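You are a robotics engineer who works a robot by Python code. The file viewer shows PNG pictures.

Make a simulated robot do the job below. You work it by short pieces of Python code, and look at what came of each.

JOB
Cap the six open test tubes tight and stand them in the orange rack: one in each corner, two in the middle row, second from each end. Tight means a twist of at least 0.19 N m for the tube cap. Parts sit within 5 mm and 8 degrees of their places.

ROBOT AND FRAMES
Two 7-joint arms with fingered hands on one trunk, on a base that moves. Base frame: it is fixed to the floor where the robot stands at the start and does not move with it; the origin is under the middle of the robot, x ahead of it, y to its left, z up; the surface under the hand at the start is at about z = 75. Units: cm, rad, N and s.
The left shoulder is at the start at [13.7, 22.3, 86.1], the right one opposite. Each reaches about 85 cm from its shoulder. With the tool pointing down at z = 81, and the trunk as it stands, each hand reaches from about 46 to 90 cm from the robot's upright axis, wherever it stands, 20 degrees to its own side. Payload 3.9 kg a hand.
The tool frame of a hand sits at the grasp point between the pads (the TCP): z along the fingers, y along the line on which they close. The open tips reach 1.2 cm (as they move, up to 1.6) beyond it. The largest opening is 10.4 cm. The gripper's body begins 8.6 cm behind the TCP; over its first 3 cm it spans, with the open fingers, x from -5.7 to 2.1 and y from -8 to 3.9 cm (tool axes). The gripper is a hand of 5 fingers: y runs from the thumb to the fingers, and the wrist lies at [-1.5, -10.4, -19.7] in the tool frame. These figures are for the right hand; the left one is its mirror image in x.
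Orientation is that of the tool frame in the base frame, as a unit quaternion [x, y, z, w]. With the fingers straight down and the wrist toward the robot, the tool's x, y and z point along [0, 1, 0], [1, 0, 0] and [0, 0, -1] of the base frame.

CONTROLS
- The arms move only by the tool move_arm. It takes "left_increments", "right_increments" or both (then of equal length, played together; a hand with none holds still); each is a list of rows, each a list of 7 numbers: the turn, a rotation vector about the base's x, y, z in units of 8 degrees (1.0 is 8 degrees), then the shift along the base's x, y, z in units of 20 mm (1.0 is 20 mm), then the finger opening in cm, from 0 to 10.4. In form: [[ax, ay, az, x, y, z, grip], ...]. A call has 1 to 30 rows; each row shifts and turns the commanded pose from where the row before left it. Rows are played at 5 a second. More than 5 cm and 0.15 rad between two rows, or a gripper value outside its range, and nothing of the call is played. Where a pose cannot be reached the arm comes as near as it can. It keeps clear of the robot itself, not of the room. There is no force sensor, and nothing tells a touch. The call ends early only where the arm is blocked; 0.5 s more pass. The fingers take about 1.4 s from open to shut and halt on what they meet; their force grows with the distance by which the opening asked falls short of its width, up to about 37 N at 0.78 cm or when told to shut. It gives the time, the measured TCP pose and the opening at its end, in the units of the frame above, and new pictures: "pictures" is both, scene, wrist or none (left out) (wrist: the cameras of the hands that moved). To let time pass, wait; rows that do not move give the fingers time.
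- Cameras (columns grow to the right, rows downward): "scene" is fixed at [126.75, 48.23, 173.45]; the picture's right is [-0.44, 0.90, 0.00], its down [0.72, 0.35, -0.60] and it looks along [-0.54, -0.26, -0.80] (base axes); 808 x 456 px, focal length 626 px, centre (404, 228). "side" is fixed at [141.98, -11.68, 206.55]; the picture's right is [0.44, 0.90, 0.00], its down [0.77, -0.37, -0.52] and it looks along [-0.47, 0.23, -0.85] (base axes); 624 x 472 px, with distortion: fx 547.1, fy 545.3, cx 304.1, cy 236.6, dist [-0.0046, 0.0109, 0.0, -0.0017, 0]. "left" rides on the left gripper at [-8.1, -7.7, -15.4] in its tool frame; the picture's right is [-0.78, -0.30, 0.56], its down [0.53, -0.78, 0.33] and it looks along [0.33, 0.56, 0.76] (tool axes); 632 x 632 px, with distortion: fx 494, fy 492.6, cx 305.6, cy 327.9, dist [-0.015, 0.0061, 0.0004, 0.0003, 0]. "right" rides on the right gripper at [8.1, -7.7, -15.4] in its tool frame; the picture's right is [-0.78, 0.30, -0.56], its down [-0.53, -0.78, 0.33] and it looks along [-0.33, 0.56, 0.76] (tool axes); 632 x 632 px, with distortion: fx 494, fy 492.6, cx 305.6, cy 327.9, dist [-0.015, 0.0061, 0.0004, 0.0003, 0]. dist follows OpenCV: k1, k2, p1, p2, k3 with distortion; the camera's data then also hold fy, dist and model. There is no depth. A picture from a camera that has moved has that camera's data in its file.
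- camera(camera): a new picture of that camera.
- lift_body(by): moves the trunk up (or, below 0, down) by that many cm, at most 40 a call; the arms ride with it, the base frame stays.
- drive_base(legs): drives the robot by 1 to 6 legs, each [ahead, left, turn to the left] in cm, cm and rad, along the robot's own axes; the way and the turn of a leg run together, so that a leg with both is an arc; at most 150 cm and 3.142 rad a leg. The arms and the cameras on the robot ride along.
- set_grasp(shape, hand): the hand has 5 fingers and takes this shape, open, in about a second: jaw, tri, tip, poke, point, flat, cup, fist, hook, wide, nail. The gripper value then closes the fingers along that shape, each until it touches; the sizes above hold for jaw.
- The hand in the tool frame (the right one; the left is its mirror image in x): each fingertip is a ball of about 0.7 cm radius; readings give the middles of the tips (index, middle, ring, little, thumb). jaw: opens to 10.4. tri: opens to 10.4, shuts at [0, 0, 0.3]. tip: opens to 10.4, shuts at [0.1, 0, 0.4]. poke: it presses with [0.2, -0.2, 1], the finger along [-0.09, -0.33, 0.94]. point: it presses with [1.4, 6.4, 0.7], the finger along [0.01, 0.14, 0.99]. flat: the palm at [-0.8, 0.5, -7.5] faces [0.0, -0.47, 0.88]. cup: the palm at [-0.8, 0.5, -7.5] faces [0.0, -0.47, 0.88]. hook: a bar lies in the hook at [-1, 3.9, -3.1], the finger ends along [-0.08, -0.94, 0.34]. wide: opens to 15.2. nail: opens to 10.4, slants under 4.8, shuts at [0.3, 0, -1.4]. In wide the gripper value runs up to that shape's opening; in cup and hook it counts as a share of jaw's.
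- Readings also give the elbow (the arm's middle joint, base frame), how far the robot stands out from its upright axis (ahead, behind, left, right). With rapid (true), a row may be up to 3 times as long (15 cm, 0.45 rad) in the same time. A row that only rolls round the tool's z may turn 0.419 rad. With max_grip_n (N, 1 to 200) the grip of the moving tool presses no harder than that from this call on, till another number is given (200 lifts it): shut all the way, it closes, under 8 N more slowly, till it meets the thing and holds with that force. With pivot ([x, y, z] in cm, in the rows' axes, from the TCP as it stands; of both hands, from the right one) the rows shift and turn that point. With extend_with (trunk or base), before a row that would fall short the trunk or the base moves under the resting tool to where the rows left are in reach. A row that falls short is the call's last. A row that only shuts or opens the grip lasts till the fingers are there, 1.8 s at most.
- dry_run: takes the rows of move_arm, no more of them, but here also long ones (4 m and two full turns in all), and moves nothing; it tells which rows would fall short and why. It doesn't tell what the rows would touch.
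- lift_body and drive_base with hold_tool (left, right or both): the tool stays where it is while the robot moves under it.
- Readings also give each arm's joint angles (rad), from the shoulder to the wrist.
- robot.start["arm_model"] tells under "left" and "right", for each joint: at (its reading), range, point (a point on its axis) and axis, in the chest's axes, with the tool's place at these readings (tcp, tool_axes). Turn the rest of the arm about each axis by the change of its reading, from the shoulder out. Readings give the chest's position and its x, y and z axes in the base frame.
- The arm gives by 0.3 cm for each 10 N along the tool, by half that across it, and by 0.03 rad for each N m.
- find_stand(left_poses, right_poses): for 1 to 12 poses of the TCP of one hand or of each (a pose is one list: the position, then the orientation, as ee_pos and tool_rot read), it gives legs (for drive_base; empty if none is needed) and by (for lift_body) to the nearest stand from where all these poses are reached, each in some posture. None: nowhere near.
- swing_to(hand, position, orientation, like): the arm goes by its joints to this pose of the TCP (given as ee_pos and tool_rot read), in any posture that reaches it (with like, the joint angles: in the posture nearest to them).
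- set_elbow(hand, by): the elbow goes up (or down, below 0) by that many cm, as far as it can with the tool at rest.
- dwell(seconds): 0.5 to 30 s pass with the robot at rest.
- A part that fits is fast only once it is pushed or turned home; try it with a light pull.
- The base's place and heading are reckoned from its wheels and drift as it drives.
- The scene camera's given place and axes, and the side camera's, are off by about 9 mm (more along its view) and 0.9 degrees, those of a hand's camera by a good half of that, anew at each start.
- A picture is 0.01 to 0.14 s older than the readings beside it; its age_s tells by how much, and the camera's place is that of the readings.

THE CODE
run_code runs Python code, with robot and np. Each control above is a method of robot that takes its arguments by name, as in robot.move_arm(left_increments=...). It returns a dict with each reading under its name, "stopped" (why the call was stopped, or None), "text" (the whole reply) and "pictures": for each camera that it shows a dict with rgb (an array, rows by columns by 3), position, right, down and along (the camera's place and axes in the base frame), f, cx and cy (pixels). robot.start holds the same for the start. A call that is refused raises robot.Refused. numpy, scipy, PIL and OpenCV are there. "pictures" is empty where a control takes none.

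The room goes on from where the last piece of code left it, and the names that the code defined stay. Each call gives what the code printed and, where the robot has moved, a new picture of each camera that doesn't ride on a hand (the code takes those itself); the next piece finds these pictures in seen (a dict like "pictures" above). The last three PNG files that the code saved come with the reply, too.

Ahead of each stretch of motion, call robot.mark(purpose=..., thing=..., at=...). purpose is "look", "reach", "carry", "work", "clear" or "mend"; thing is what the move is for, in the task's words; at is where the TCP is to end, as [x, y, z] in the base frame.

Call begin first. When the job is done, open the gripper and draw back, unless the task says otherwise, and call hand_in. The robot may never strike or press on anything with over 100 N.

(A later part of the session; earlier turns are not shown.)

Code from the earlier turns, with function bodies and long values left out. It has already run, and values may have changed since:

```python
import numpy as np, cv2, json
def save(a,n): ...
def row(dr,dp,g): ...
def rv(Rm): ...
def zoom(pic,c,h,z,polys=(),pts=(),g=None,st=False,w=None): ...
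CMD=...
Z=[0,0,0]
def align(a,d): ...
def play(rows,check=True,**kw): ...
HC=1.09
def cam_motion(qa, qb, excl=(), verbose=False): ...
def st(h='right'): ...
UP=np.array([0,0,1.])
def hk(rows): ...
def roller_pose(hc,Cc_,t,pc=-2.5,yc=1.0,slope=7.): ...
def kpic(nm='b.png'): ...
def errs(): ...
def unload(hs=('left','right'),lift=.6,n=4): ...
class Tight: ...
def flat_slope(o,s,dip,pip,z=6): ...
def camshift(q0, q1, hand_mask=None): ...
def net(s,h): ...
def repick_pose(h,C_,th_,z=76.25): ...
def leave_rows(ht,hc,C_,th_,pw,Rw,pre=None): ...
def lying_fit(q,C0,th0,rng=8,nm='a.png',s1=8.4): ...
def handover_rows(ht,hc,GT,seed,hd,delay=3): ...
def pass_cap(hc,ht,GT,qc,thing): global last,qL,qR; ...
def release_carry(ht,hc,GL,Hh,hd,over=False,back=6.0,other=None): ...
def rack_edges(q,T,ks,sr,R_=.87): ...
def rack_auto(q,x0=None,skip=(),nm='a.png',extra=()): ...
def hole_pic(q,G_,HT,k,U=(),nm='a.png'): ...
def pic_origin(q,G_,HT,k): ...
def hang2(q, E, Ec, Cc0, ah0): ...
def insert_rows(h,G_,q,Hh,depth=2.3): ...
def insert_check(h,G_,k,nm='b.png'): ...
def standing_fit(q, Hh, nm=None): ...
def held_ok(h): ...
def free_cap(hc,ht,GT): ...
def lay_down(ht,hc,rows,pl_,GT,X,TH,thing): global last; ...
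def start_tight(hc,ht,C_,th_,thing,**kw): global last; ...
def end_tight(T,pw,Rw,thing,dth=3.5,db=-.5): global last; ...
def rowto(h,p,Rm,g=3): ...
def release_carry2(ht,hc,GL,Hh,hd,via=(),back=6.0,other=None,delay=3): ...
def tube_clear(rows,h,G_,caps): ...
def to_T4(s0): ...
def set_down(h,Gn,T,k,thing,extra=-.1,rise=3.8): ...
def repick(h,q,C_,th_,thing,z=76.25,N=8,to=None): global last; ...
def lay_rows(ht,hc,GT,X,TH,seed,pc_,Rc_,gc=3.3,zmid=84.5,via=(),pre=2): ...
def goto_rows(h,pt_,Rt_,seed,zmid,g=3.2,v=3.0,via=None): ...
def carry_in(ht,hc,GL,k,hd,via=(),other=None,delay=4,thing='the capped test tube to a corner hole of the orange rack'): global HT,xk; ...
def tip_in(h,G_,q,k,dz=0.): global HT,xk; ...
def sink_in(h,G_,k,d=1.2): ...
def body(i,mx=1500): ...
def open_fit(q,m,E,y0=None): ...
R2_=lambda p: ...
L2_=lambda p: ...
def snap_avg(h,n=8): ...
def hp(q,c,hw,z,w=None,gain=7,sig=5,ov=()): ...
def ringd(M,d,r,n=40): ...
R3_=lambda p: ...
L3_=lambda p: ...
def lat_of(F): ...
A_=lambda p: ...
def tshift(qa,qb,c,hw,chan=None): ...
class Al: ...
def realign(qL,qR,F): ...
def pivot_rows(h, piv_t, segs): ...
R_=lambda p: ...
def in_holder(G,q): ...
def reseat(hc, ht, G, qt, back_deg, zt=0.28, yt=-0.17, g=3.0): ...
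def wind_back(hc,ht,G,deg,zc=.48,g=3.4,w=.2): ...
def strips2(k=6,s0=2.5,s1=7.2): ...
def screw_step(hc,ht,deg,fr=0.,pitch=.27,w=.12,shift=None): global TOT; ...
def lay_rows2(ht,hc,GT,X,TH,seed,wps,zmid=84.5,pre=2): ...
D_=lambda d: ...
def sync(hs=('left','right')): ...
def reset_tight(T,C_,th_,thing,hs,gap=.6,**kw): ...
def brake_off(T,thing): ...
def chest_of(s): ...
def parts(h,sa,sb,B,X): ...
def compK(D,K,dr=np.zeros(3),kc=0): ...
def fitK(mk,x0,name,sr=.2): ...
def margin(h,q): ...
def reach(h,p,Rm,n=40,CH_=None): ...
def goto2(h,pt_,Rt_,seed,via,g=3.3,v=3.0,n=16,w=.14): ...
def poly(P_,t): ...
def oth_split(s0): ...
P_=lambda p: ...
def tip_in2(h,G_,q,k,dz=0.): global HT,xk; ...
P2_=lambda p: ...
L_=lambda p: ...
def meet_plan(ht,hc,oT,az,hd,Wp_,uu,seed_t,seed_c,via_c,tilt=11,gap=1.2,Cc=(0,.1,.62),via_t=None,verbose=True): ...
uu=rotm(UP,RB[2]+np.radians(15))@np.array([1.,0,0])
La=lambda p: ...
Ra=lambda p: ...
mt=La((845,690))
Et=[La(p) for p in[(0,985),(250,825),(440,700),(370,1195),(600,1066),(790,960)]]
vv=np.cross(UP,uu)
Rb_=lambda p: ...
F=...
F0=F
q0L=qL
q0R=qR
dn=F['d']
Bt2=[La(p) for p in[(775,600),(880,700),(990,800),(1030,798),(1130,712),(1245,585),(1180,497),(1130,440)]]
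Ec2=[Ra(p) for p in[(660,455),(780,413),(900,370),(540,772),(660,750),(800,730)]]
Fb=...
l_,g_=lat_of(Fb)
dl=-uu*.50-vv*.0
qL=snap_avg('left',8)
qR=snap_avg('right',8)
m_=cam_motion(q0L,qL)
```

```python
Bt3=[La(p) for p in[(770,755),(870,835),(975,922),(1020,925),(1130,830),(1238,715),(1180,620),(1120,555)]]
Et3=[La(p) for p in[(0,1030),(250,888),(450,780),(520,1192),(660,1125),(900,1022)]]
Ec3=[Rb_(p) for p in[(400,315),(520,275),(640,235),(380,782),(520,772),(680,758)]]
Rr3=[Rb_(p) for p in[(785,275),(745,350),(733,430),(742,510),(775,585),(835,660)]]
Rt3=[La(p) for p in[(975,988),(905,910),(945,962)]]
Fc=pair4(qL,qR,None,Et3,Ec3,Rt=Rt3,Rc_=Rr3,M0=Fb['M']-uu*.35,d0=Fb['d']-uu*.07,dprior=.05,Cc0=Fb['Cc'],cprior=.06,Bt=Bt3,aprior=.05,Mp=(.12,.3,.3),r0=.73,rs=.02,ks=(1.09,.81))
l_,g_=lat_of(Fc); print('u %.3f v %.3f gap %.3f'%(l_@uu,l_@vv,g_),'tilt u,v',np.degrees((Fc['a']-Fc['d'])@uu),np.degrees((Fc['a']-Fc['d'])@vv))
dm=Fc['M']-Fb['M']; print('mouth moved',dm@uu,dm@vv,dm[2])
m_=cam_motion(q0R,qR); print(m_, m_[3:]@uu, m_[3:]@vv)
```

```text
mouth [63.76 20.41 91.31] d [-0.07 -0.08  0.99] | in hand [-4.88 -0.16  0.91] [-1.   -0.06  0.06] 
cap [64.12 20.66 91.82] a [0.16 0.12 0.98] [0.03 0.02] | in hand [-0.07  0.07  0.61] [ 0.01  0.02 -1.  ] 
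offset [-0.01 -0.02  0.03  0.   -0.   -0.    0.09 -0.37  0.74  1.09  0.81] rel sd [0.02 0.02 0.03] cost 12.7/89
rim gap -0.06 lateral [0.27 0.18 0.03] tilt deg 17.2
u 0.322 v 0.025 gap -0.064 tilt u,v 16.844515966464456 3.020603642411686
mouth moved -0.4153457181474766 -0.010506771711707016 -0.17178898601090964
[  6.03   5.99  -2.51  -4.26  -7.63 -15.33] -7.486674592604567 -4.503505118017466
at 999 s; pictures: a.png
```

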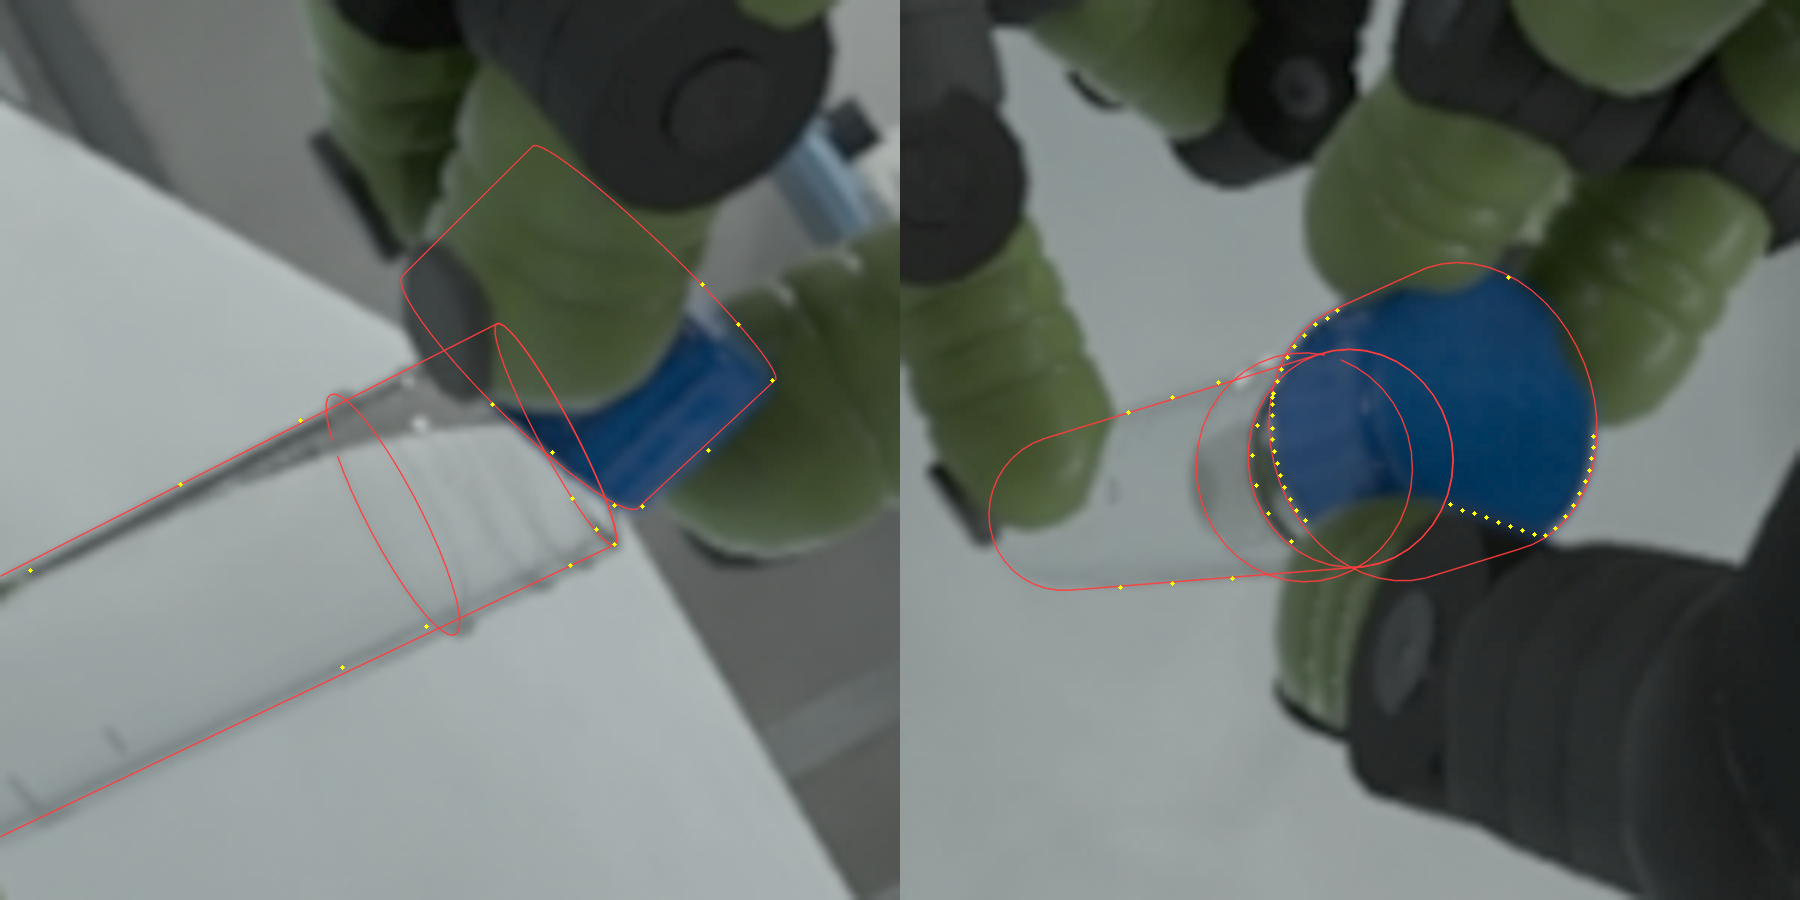

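```python
robot.mark(purpose='mend',thing='fifth cap: ease it off the rim so the neck slips in',at=[float(v) for v in CMD['right'][0]+dn*.18])
play({'right':[row(Z,dn*.09,0),row(Z,dn*.09,0)]},free=False)
qL=snap_avg('left',8); qR=snap_avg('right',8); m_=cam_motion(q0L,qL); print(m_,m_[3:]@uu,m_[3:]@vv); st('left'); st('right')
save(zoom(qL,(420,335),60,10,g=.7,w=85),'a.png'); save(zoom(qR,(285,432),35,16,g=.7,w=55),'b.png')
```

```text
right err [-0.05  0.08  0.09] [-0.  0.  0.]
[ 0.03 -0.83 -0.5   0.22 -0.35  0.05] 0.015057451750191872 -0.4070989916151841
   left w 1.48 I [-0.86, 1.19, 0.31] M [0.74, 1.33, 0.36] T [0.12, -1.31, 0.24]
   right w 0.91 I [0.8, 1.08, 0.45] M [-0.88, 1.25, 0.26] T [-0.14, -1.55, 0.33]
at 1000 s; pictures: scene, side, a.png, b.png
```

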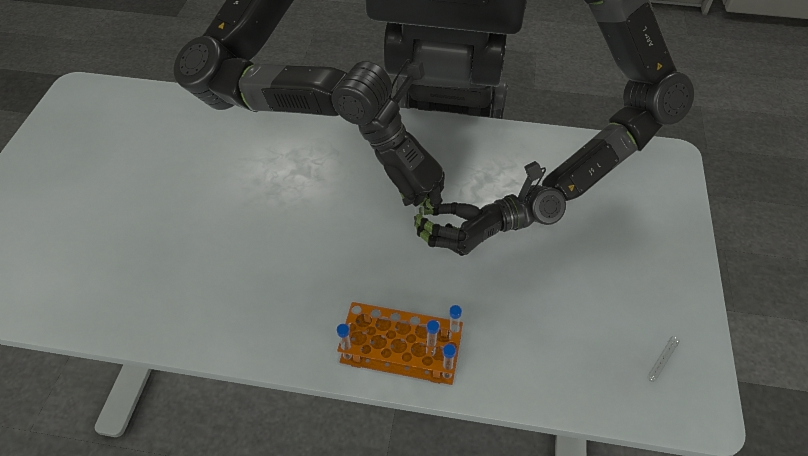

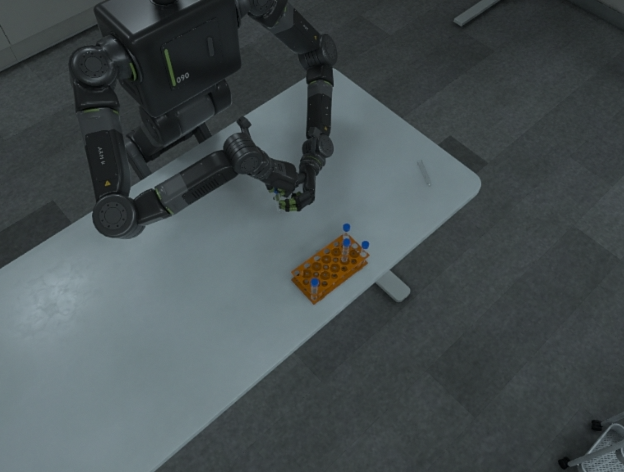

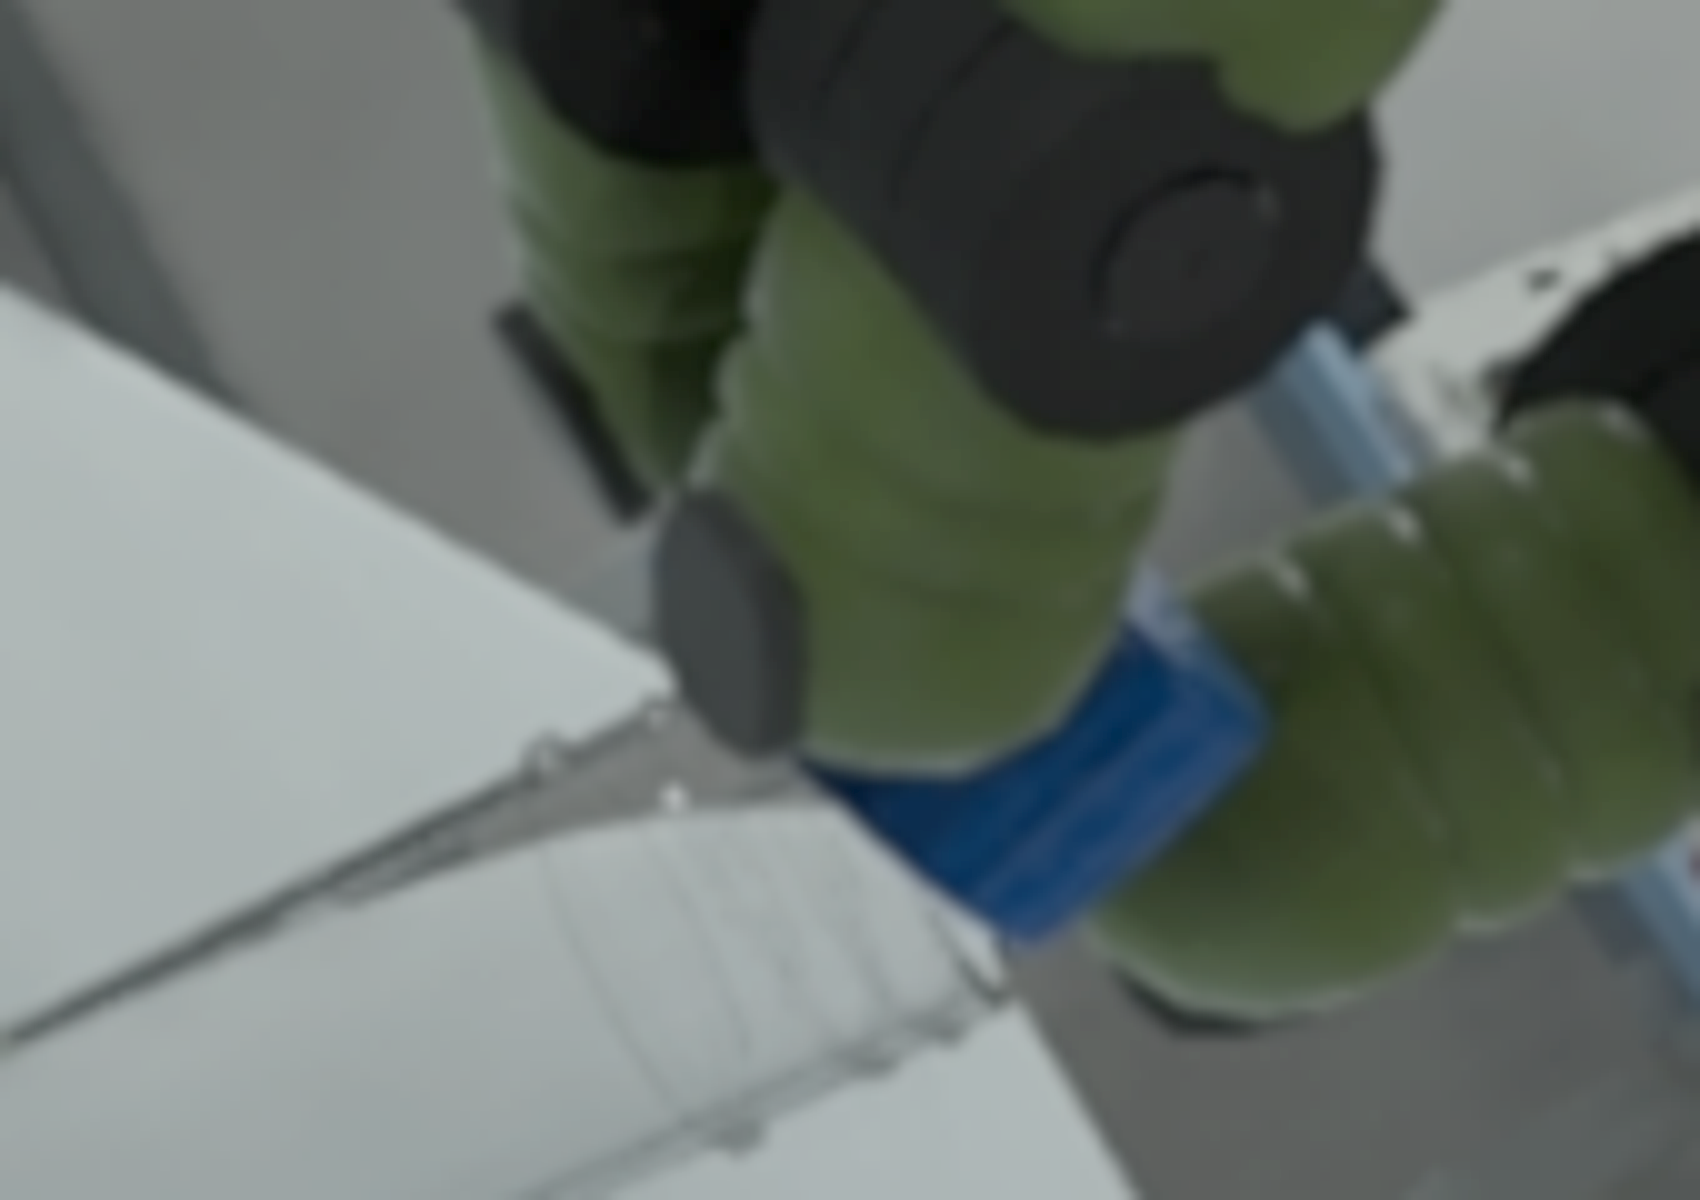

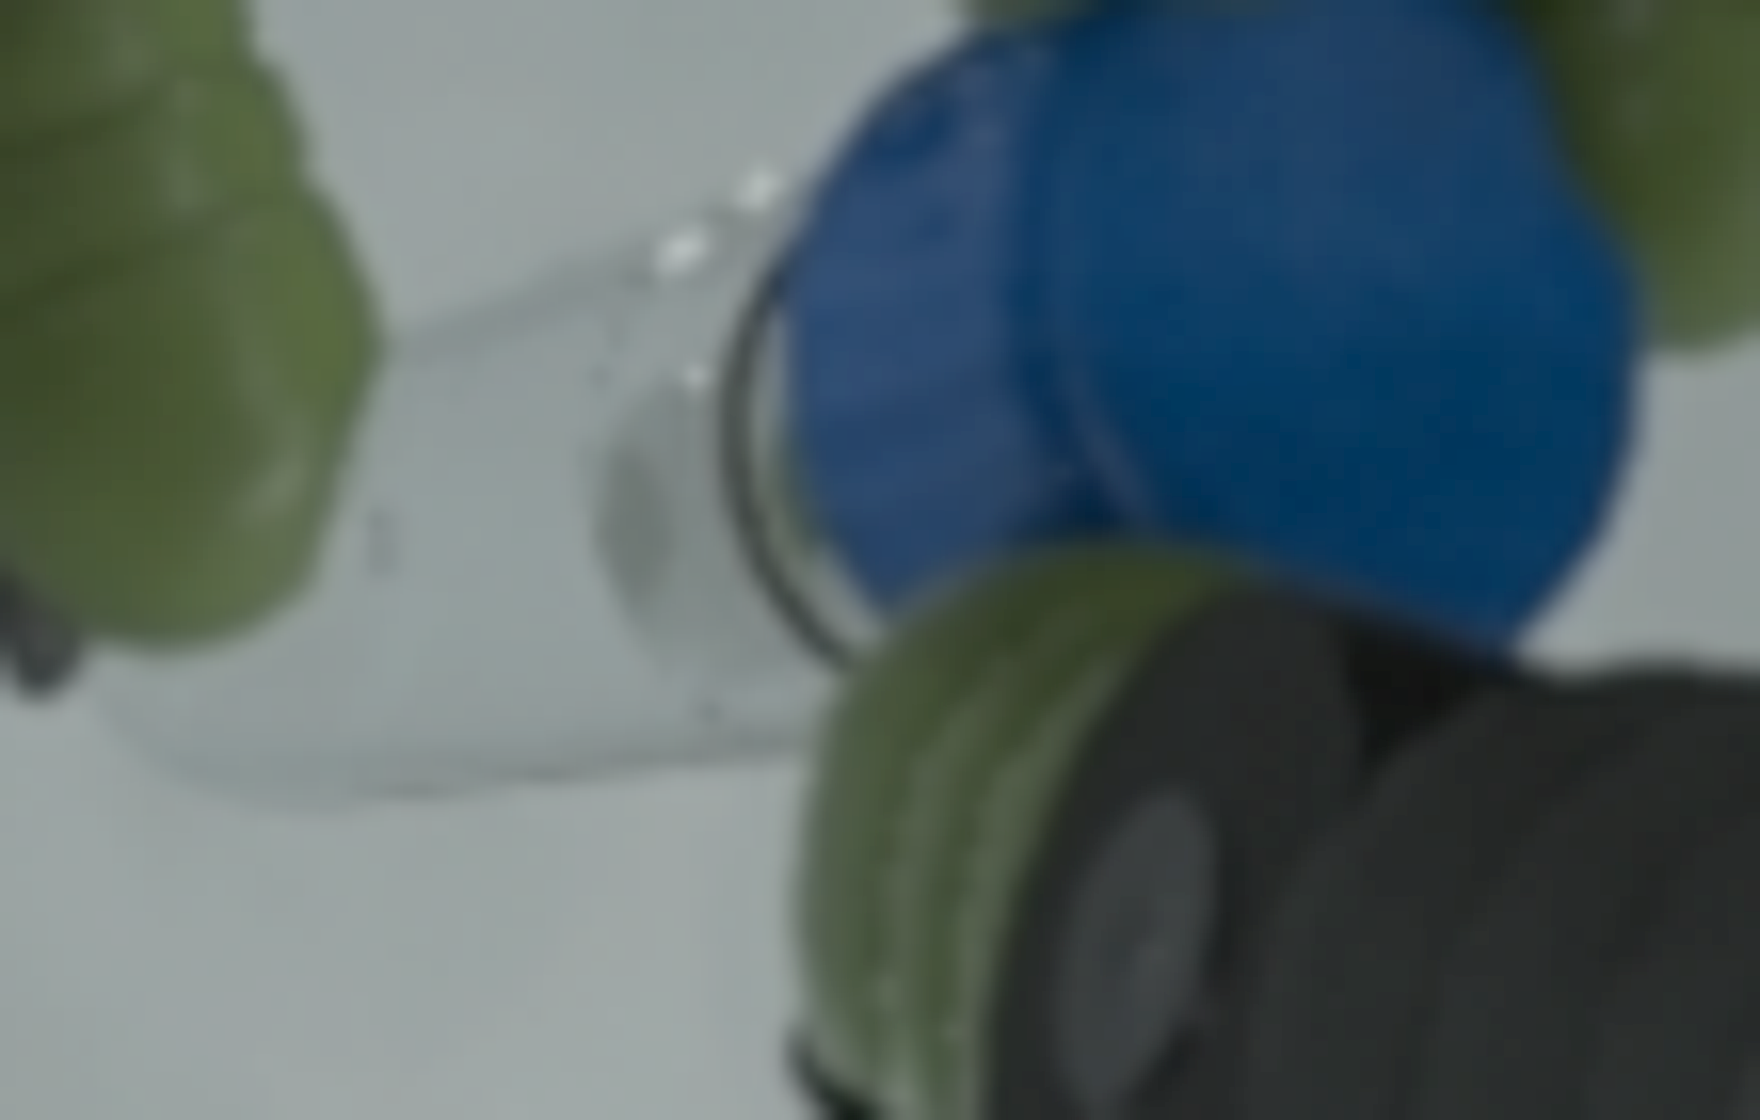

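```python
Bt4=[La(p) for p in[(800,768),(900,848),(1005,938),(1050,940),(1160,838),(1270,725),(1215,632),(1155,565)]]
Et4=[La(p) for p in[(0,1035),(250,905),(450,800),(545,1192),(680,1132),(920,1032)]]
Ec4=[Rb_(p) for p in[(400,340),(520,295),(620,255),(380,800),(520,783),(680,762)]]
Rr4=[Rb_(p) for p in[(785,272),(745,345),(730,430),(740,510),(773,587),(835,662)]]
Rt4=[La(p) for p in[(1003,998),(932,915),(972,972)]]
Fd=pair4(qL,qR,None,Et4,Ec4,Rt=Rt4,Rc_=Rr4,M0=Fc['M']+UP*.1,d0=Fc['d'],dprior=.05,Cc0=Fc['Cc'],cprior=.06,Bt=Bt4,aprior=.05,Mp=(.12,.3,.3),r0=.73,rs=.02,ks=(1.09,.81))
l_,g_=lat_of(Fd); print('u %.3f v %.3f gap %.3f'%(l_@uu,l_@vv,g_),'tilt u,v',np.degrees((Fd['a']-Fd['d'])@uu),np.degrees((Fd['a']-Fd['d'])@vv))
dm=Fd['M']-Fb['M']; print('mouth moved',dm@uu,dm@vv,dm[2],'d u,v',Fd['d']@uu,Fd['d']@vv)
Rl=qL['tool'][1]; print('holder y.u %.2f y.v %.2f z.u %.2f z.v %.2f'%(Rl[:,1]@uu,Rl[:,1]@vv,Rl[:,2]@uu,Rl[:,2]@vv))
print('tube at the pads',Fd['Mt']-Fd['dt']*Fd['Mt'][0]/Fd['dt'][0])
save(np.hstack([zoom(q0L,(345,400),60,7,g=.7),zoom(qL,(345,400),60,7,g=.7)]),'b.png')
```

```text
mouth [63.65 20.42 91.45] d [-0.09 -0.07  0.99] | in hand [-4.97 -0.27  0.88] [-1.   -0.08  0.06] 
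cap [64.02 20.67 91.94] a [0.16 0.12 0.98] [0.03 0.03] | in hand [-0.07  0.07  0.63] [ 0.01  0.02 -1.  ] 
offset [ 0.1   0.01 -0.02  0.   -0.    0.    0.15 -0.36  0.73  1.09  0.81] rel sd [0.02 0.02 0.03] cost 12.5/88
rim gap -0.08 lateral [0.27 0.18 0.04] tilt deg 17.9
u 0.324 v 0.023 gap -0.078 tilt u,v 17.66015206160285 2.564654531466453
mouth moved -0.5022225966797379 0.05090334700682036 -0.03597812949033141 d u,v -0.11408509833643306 -0.019520849314113464
holder y.u 0.93 y.v -0.38 z.u -0.38 z.v -0.93
tube at the pads [0.   0.11 0.58]
at 1000 s; pictures: a.png, b.png
```

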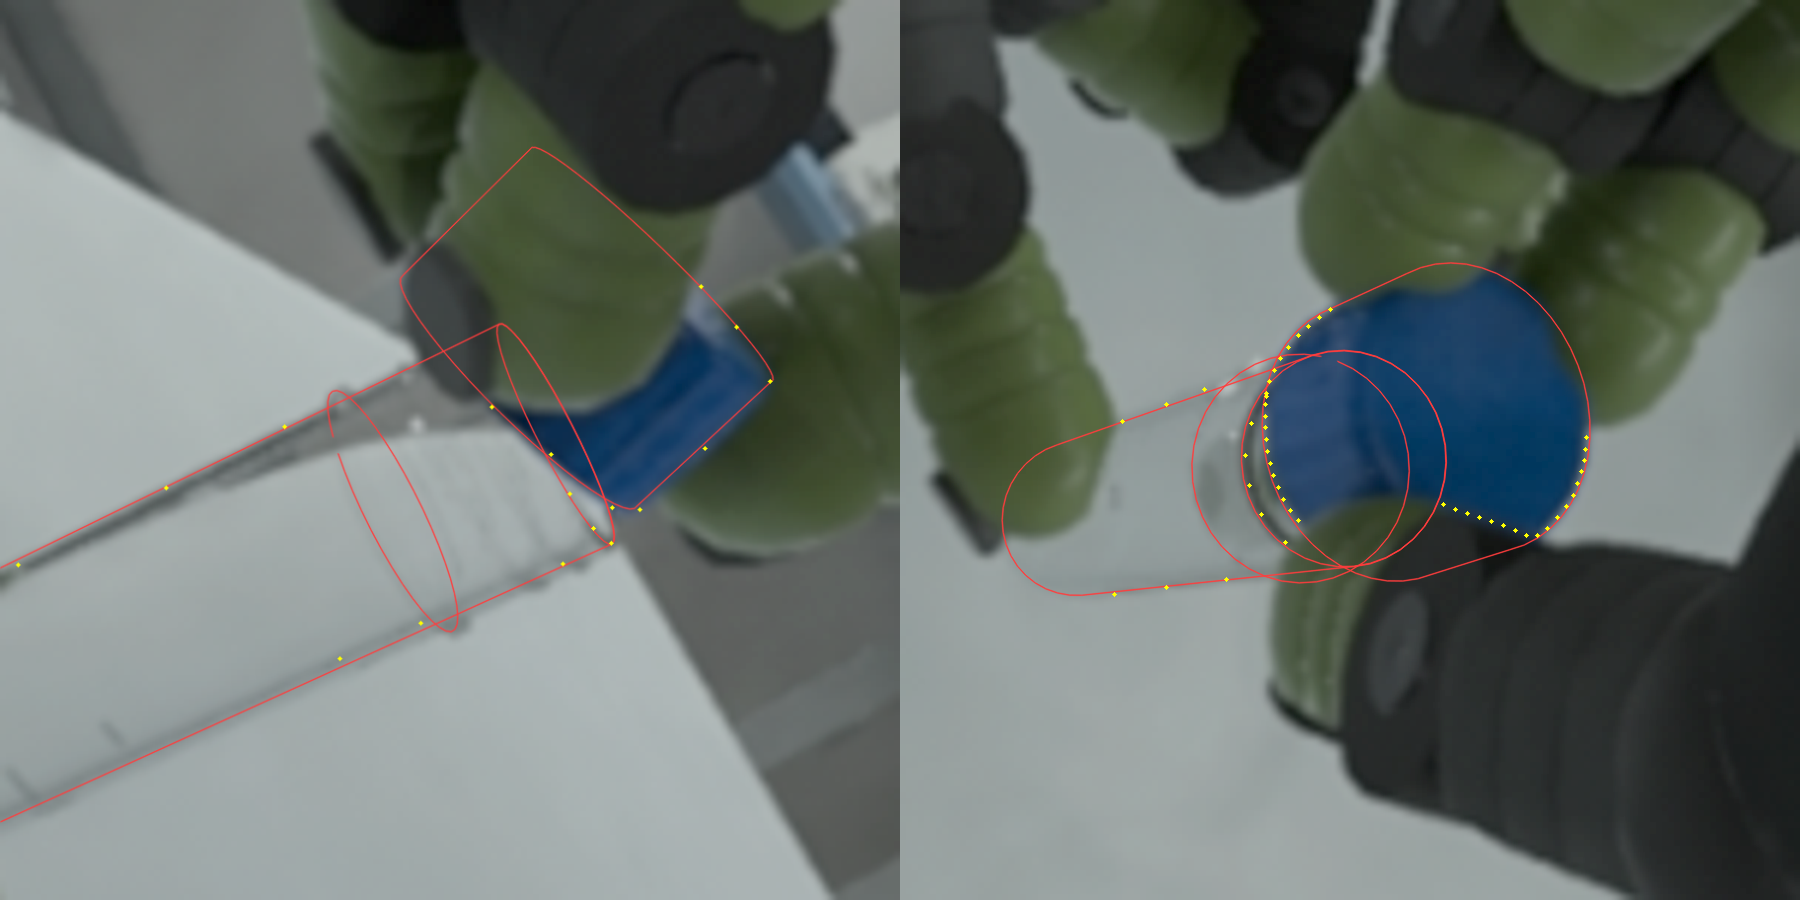

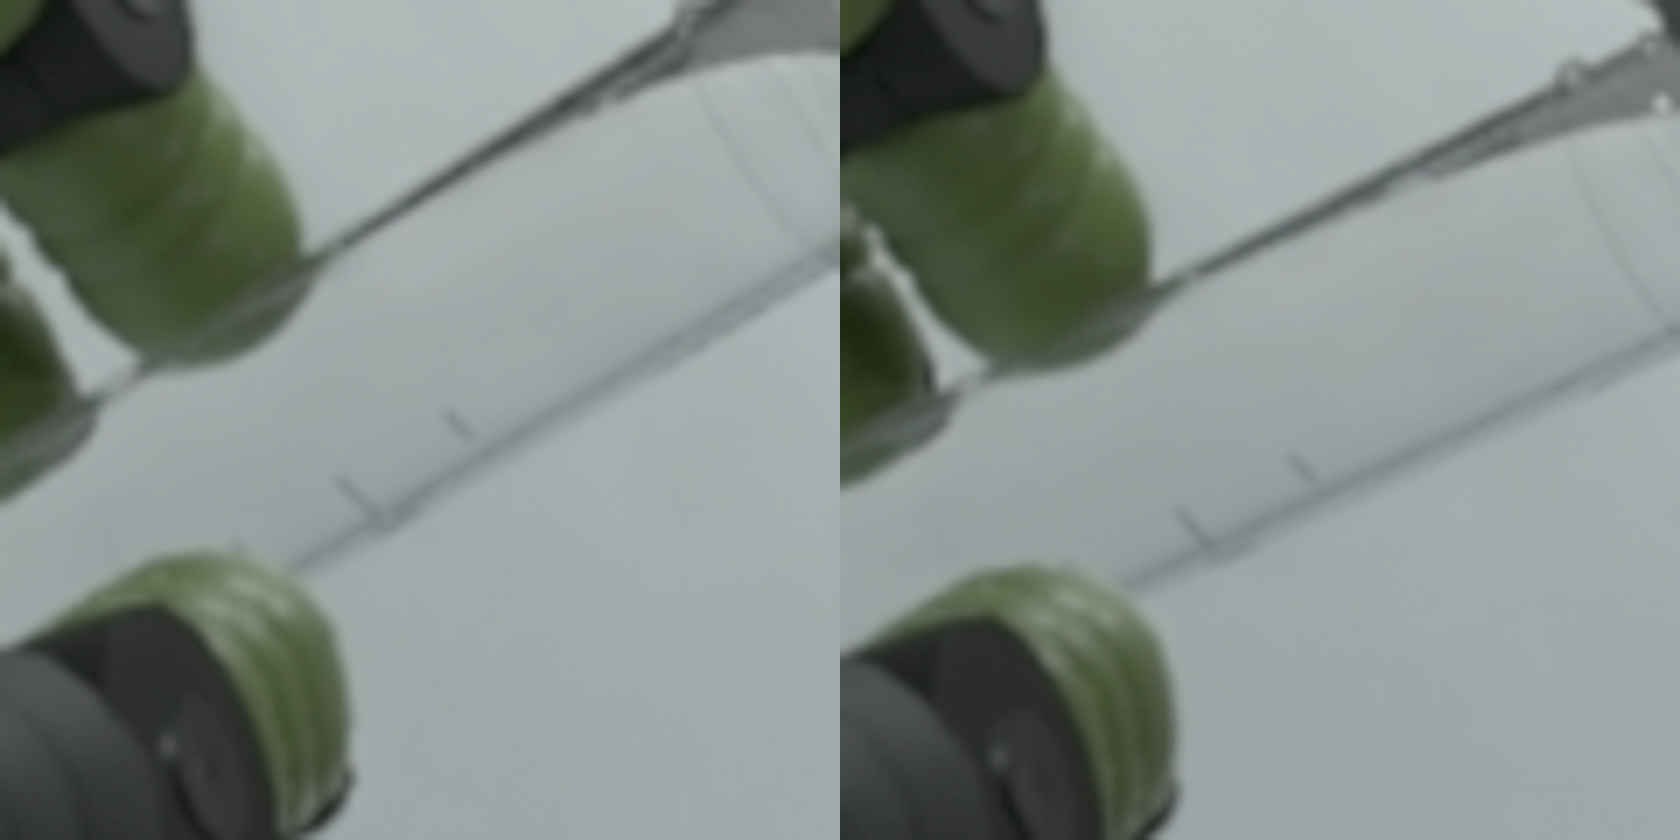

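```python
w5=vv*np.radians(5.0); piv=np.array([0,.1,.58])
rl=pivot_rows('left',piv,[(w5*f,np.zeros(3)) for f in(0,0,.2,.3,.3,.2)])
rr_=[row(Z,UP*z_,0) for z_ in(.09,.08,0,0,0,0)]
robot.mark(purpose='mend',thing='fifth test tube: its neck into the low side of the cap',at=[float(v) for v in CMD['left'][0]])
play({'left':rl['left'],'right':rr_},free=False)
qL=snap_avg('left',8); qR=snap_avg('right',8); st('left'); st('right')
save(zoom(qL,(420,335),60,10,g=.7,w=85),'a.png'); save(zoom(qR,(285,432),35,16,g=.7,w=55),'b.png')
```

```text
left err [ 0.04 -0.05 -0.08] [ 0.  0. -0.]
   right err [-0.    0.04 -0.06] [ 0. -0.  0.]
   left w 1.33 I [-0.86, 1.19, 0.31] M [0.74, 1.33, 0.36] T [0.05, -1.29, 0.3]
   right w 0.91 I [0.8, 1.08, 0.45] M [-0.99, 1.04, 0.33] T [-0.08, -1.46, 0.43]
at 1001 s; pictures: scene, side, a.png, b.png
```

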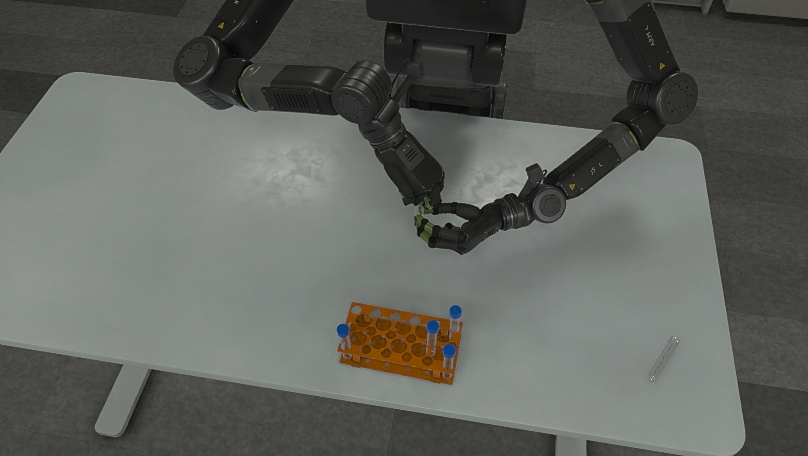

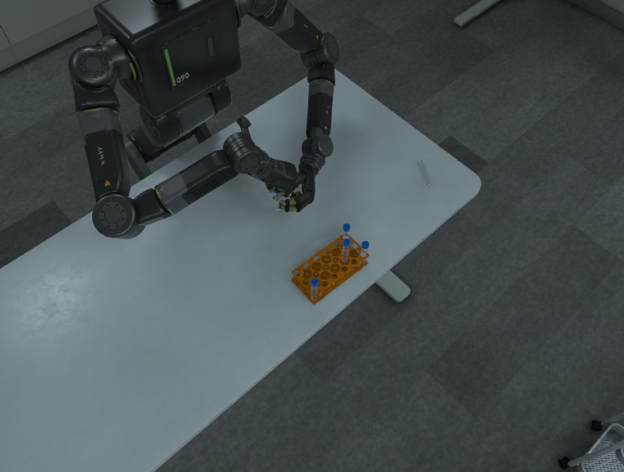

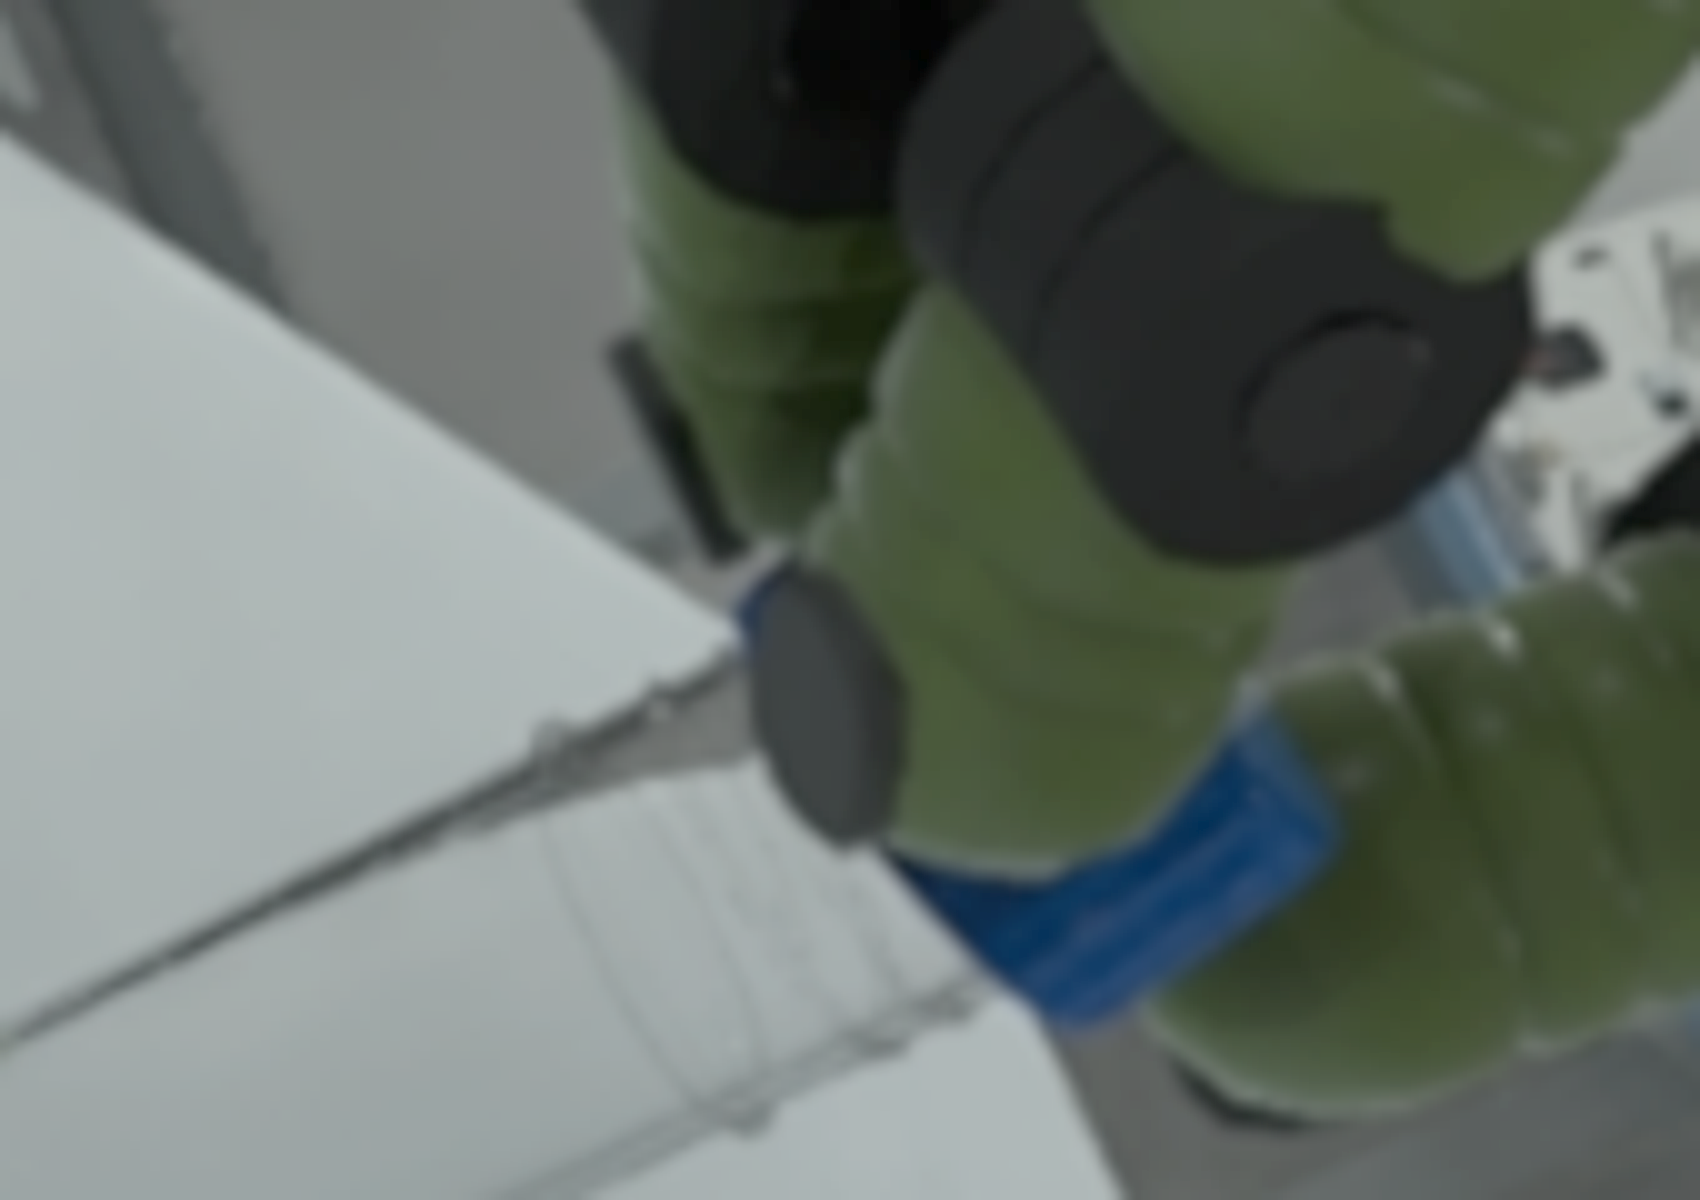

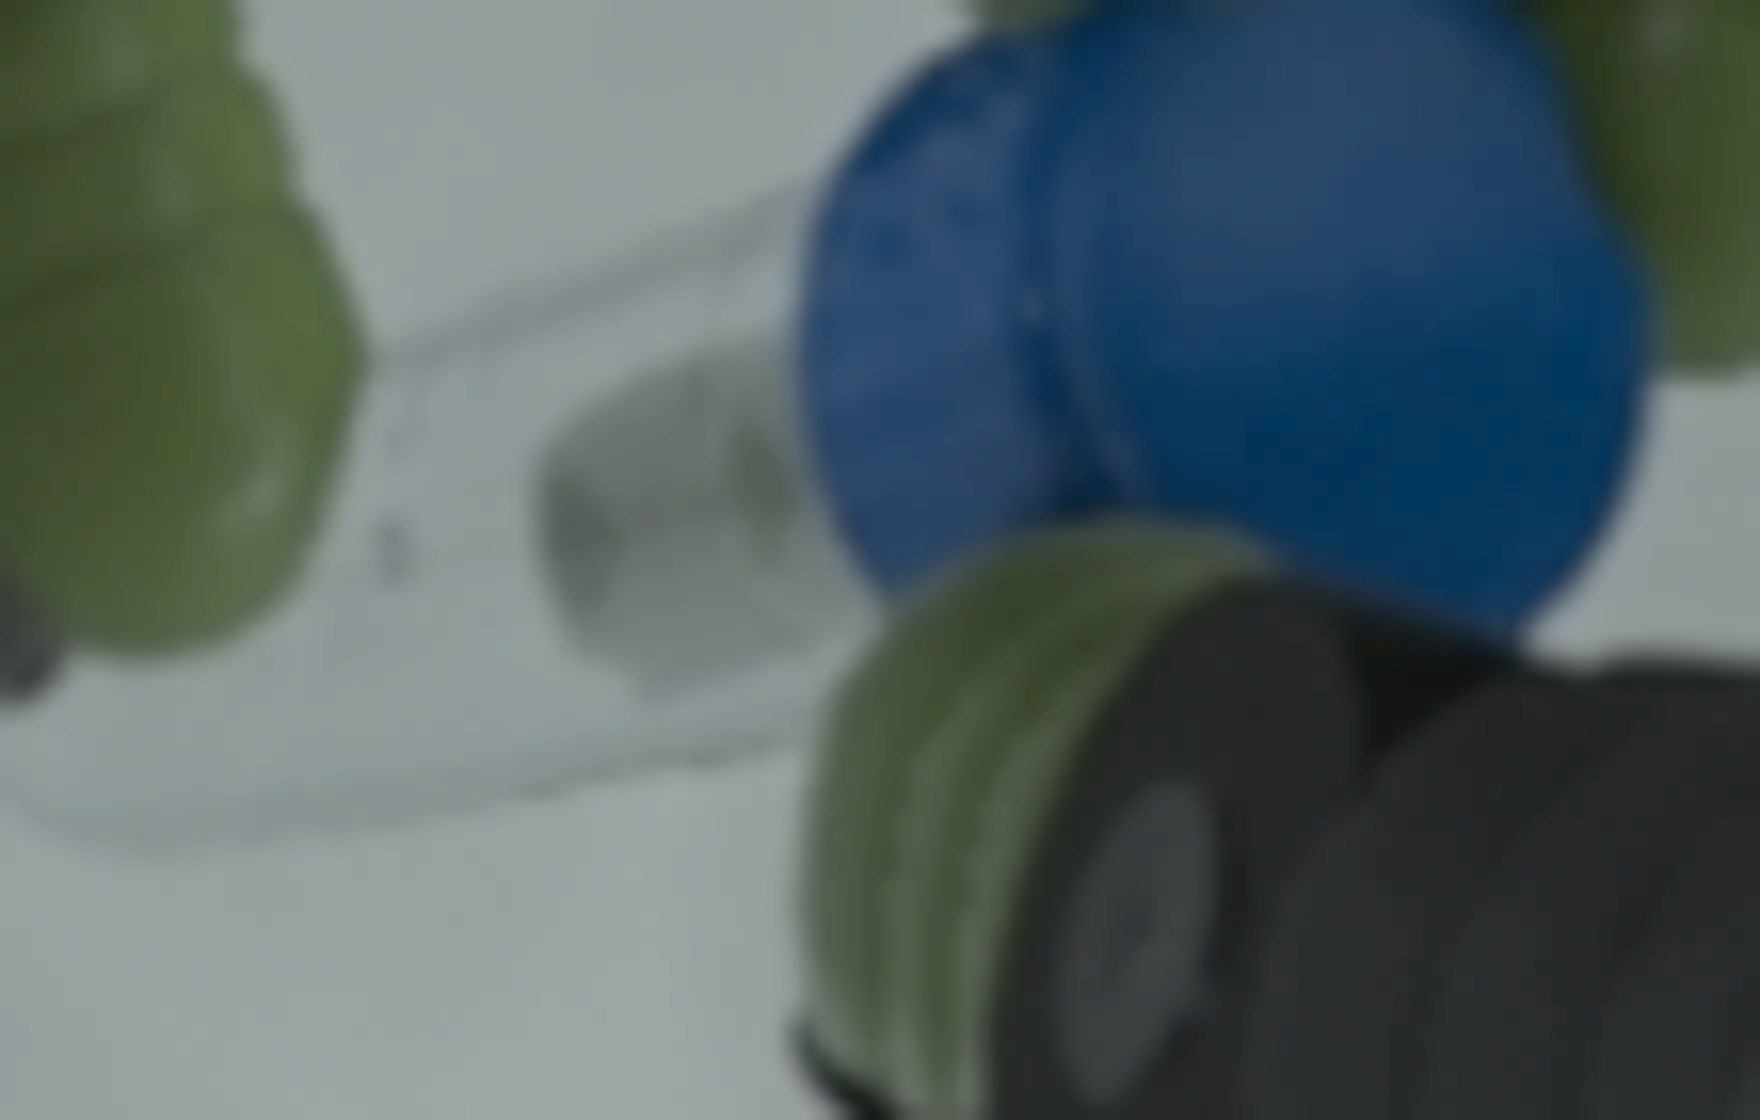

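```python
Bt5=[La(p) for p in[(735,607),(770,575),(885,862),(960,940),(1045,1025),(1095,1025),(1220,938),(1338,835),(1305,750),(1265,690)]]
Et5=[La(p) for p in[(0,1032),(250,902),(450,795),(560,1188),(690,1125),(920,1018)]]
Ec5=[Rb_(p) for p in[(400,345),(560,280),(720,215),(300,845),(480,808),(640,772)]]
# collar, seen by the holder's camera: its centre
col=La((650,928))
Fe=pair4(qL,qR,La((650,928))+(La((650,928))-La((350,1068)))*1.09/1.31,Et5,Ec5,M0=Fd['M']+uu*.43,d0=Fd['d']+uu*.087,dprior=.05,Cc0=Fd['Cc'],cprior=.06,Bt=Bt5,aprior=.05,Mp=(.1,.3,.3),r0=.73,rs=.02,ks=(1.09,.81))
l_,g_=lat_of(Fe); print('u %.3f v %.3f gap %.3f'%(l_@uu,l_@vv,g_),'tilt u,v',np.degrees((Fe['a']-Fe['d'])@uu),np.degrees((Fe['a']-Fe['d'])@vv),'d u,v',Fe['d']@uu,Fe['d']@vv)
```

```text
mouth [63.99 20.69 91.43] d [-0.01 -0.01  1.  ] | in hand [-4.96 -0.25  0.82] [-1.   -0.08  0.04] 
cap [64.06 20.68 92.01] a [0.12 0.11 0.99] [0.03 0.02] | in hand [-0.1   0.11  0.63] [ 0.04  0.01 -1.  ] 
offset [-0.03 -0.04 -0.09  0.   -0.   -0.    0.02 -0.37  0.72  1.09  0.81] rel sd [0.04 0.04 0.03] cost 9.4/82
rim gap 0.04 lateral [ 0.   -0.07 -0.  ] tilt deg 10.7
u -0.035 v -0.064 gap 0.040 tilt u,v 10.441114218683673 2.1616445772545396 d u,v -0.01683444749043461 -0.00016156133465350506
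at 1001 s; pictures: a.png
```

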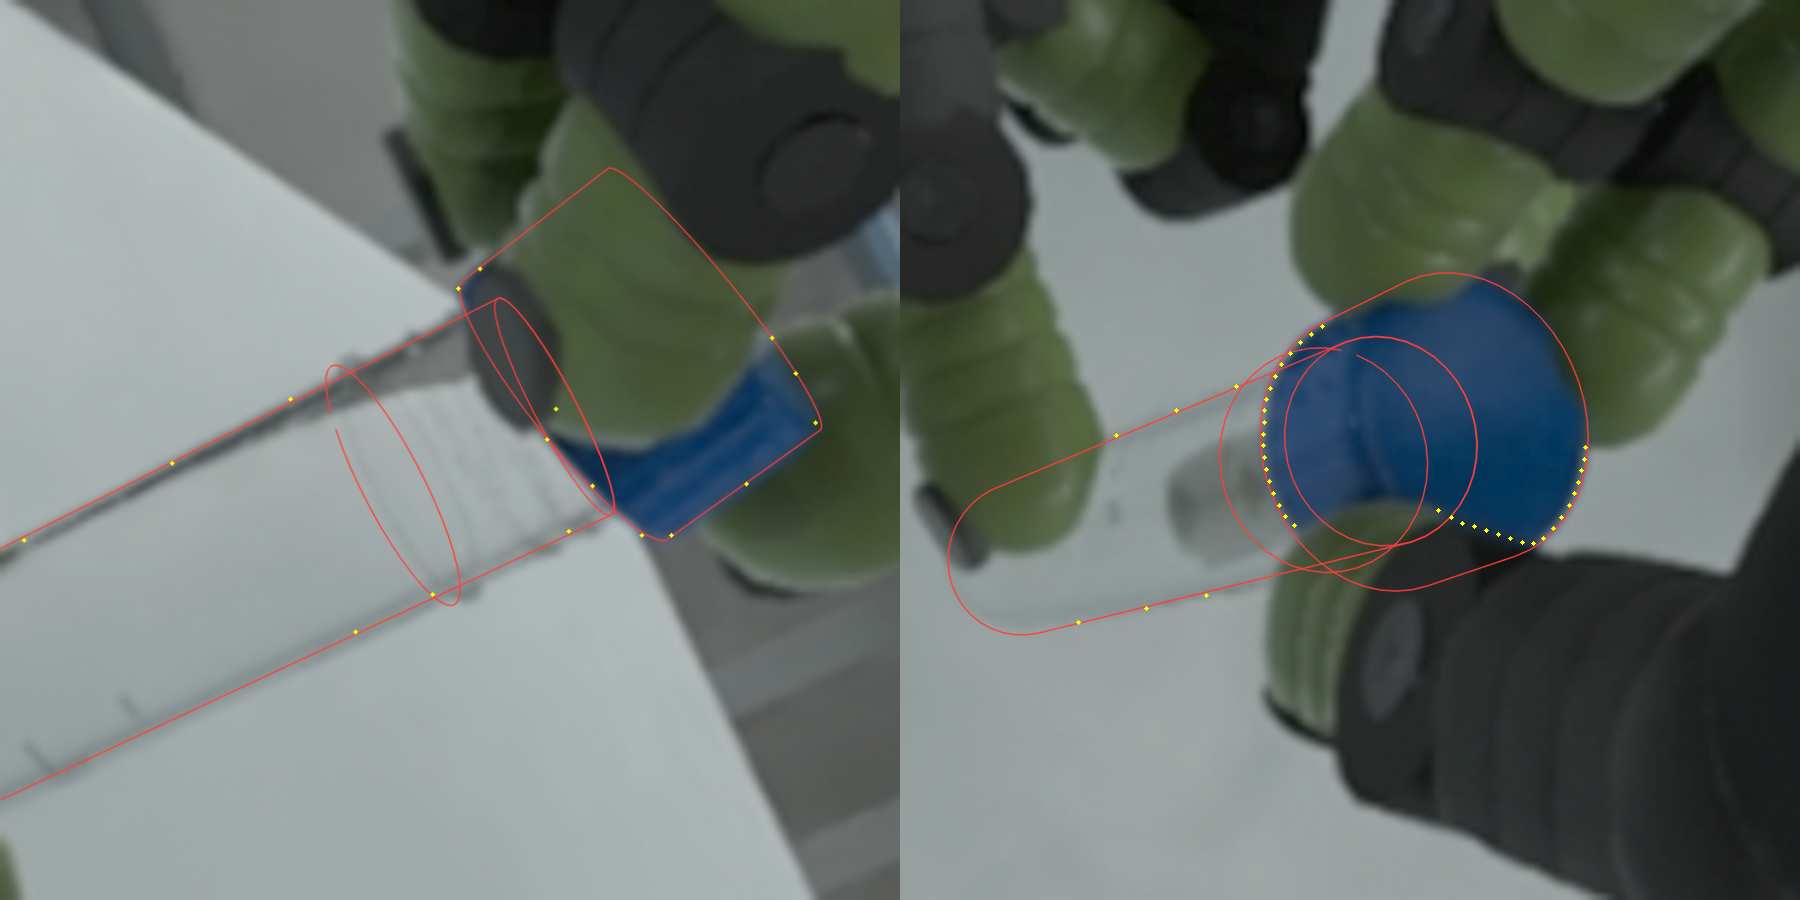

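```python
q1L=qL; q1R=qR; RIM=np.array([-.07,.08,.63+HC/2])
lv=rv(align(-CMD['right'][1][:,2],np.array([-.005,-.005,1]))); print(np.degrees(lv))
rows=pivot_rows('right',RIM,[(lv*f,-UP*z_+vv*v_) for f,z_,v_ in((0,.1,.02),(.05,.1,.02),(.15,.08,0),(.22,.06,0),(.22,.06,0),(.2,.06,0),(.16,.06,0))])
robot.mark(purpose='carry',thing='fifth cap level onto the neck',at=[float(v) for v in CMD['right'][0]-UP*.52])
play(rows,free=False)
qL=snap_avg('left',8); qR=snap_avg('right',8); m_=cam_motion(q1L,qL); print(m_,m_[3:]@uu,m_[3:]@vv); st('left'); st('right')
save(zoom(qL,(420,345),60,10,g=.7,w=85),'a.png'); save(hp(qR,(265,430),55,10,w=85,gain=4),'b.png')
```

```text
[ 5.72 -9.79 -0.02]
   right err [-0.02 -0.09 -0.05] [-0. -0. -0.]
[ 0.38  0.7   0.88 -0.12  0.57  0.07] 0.17247050333969455 0.5527286351438588
   left w 0.93 I [-0.73, 0.95, 0.27] M [0.85, 1.01, 0.25] T [-0.02, -0.68, 0.12]
   right w 0.91 I [0.8, 1.08, 0.45] M [-0.99, 1.04, 0.33] T [0.01, -1.47, 0.3]
at 1003 s; pictures: scene, side, a.png, b.png
```

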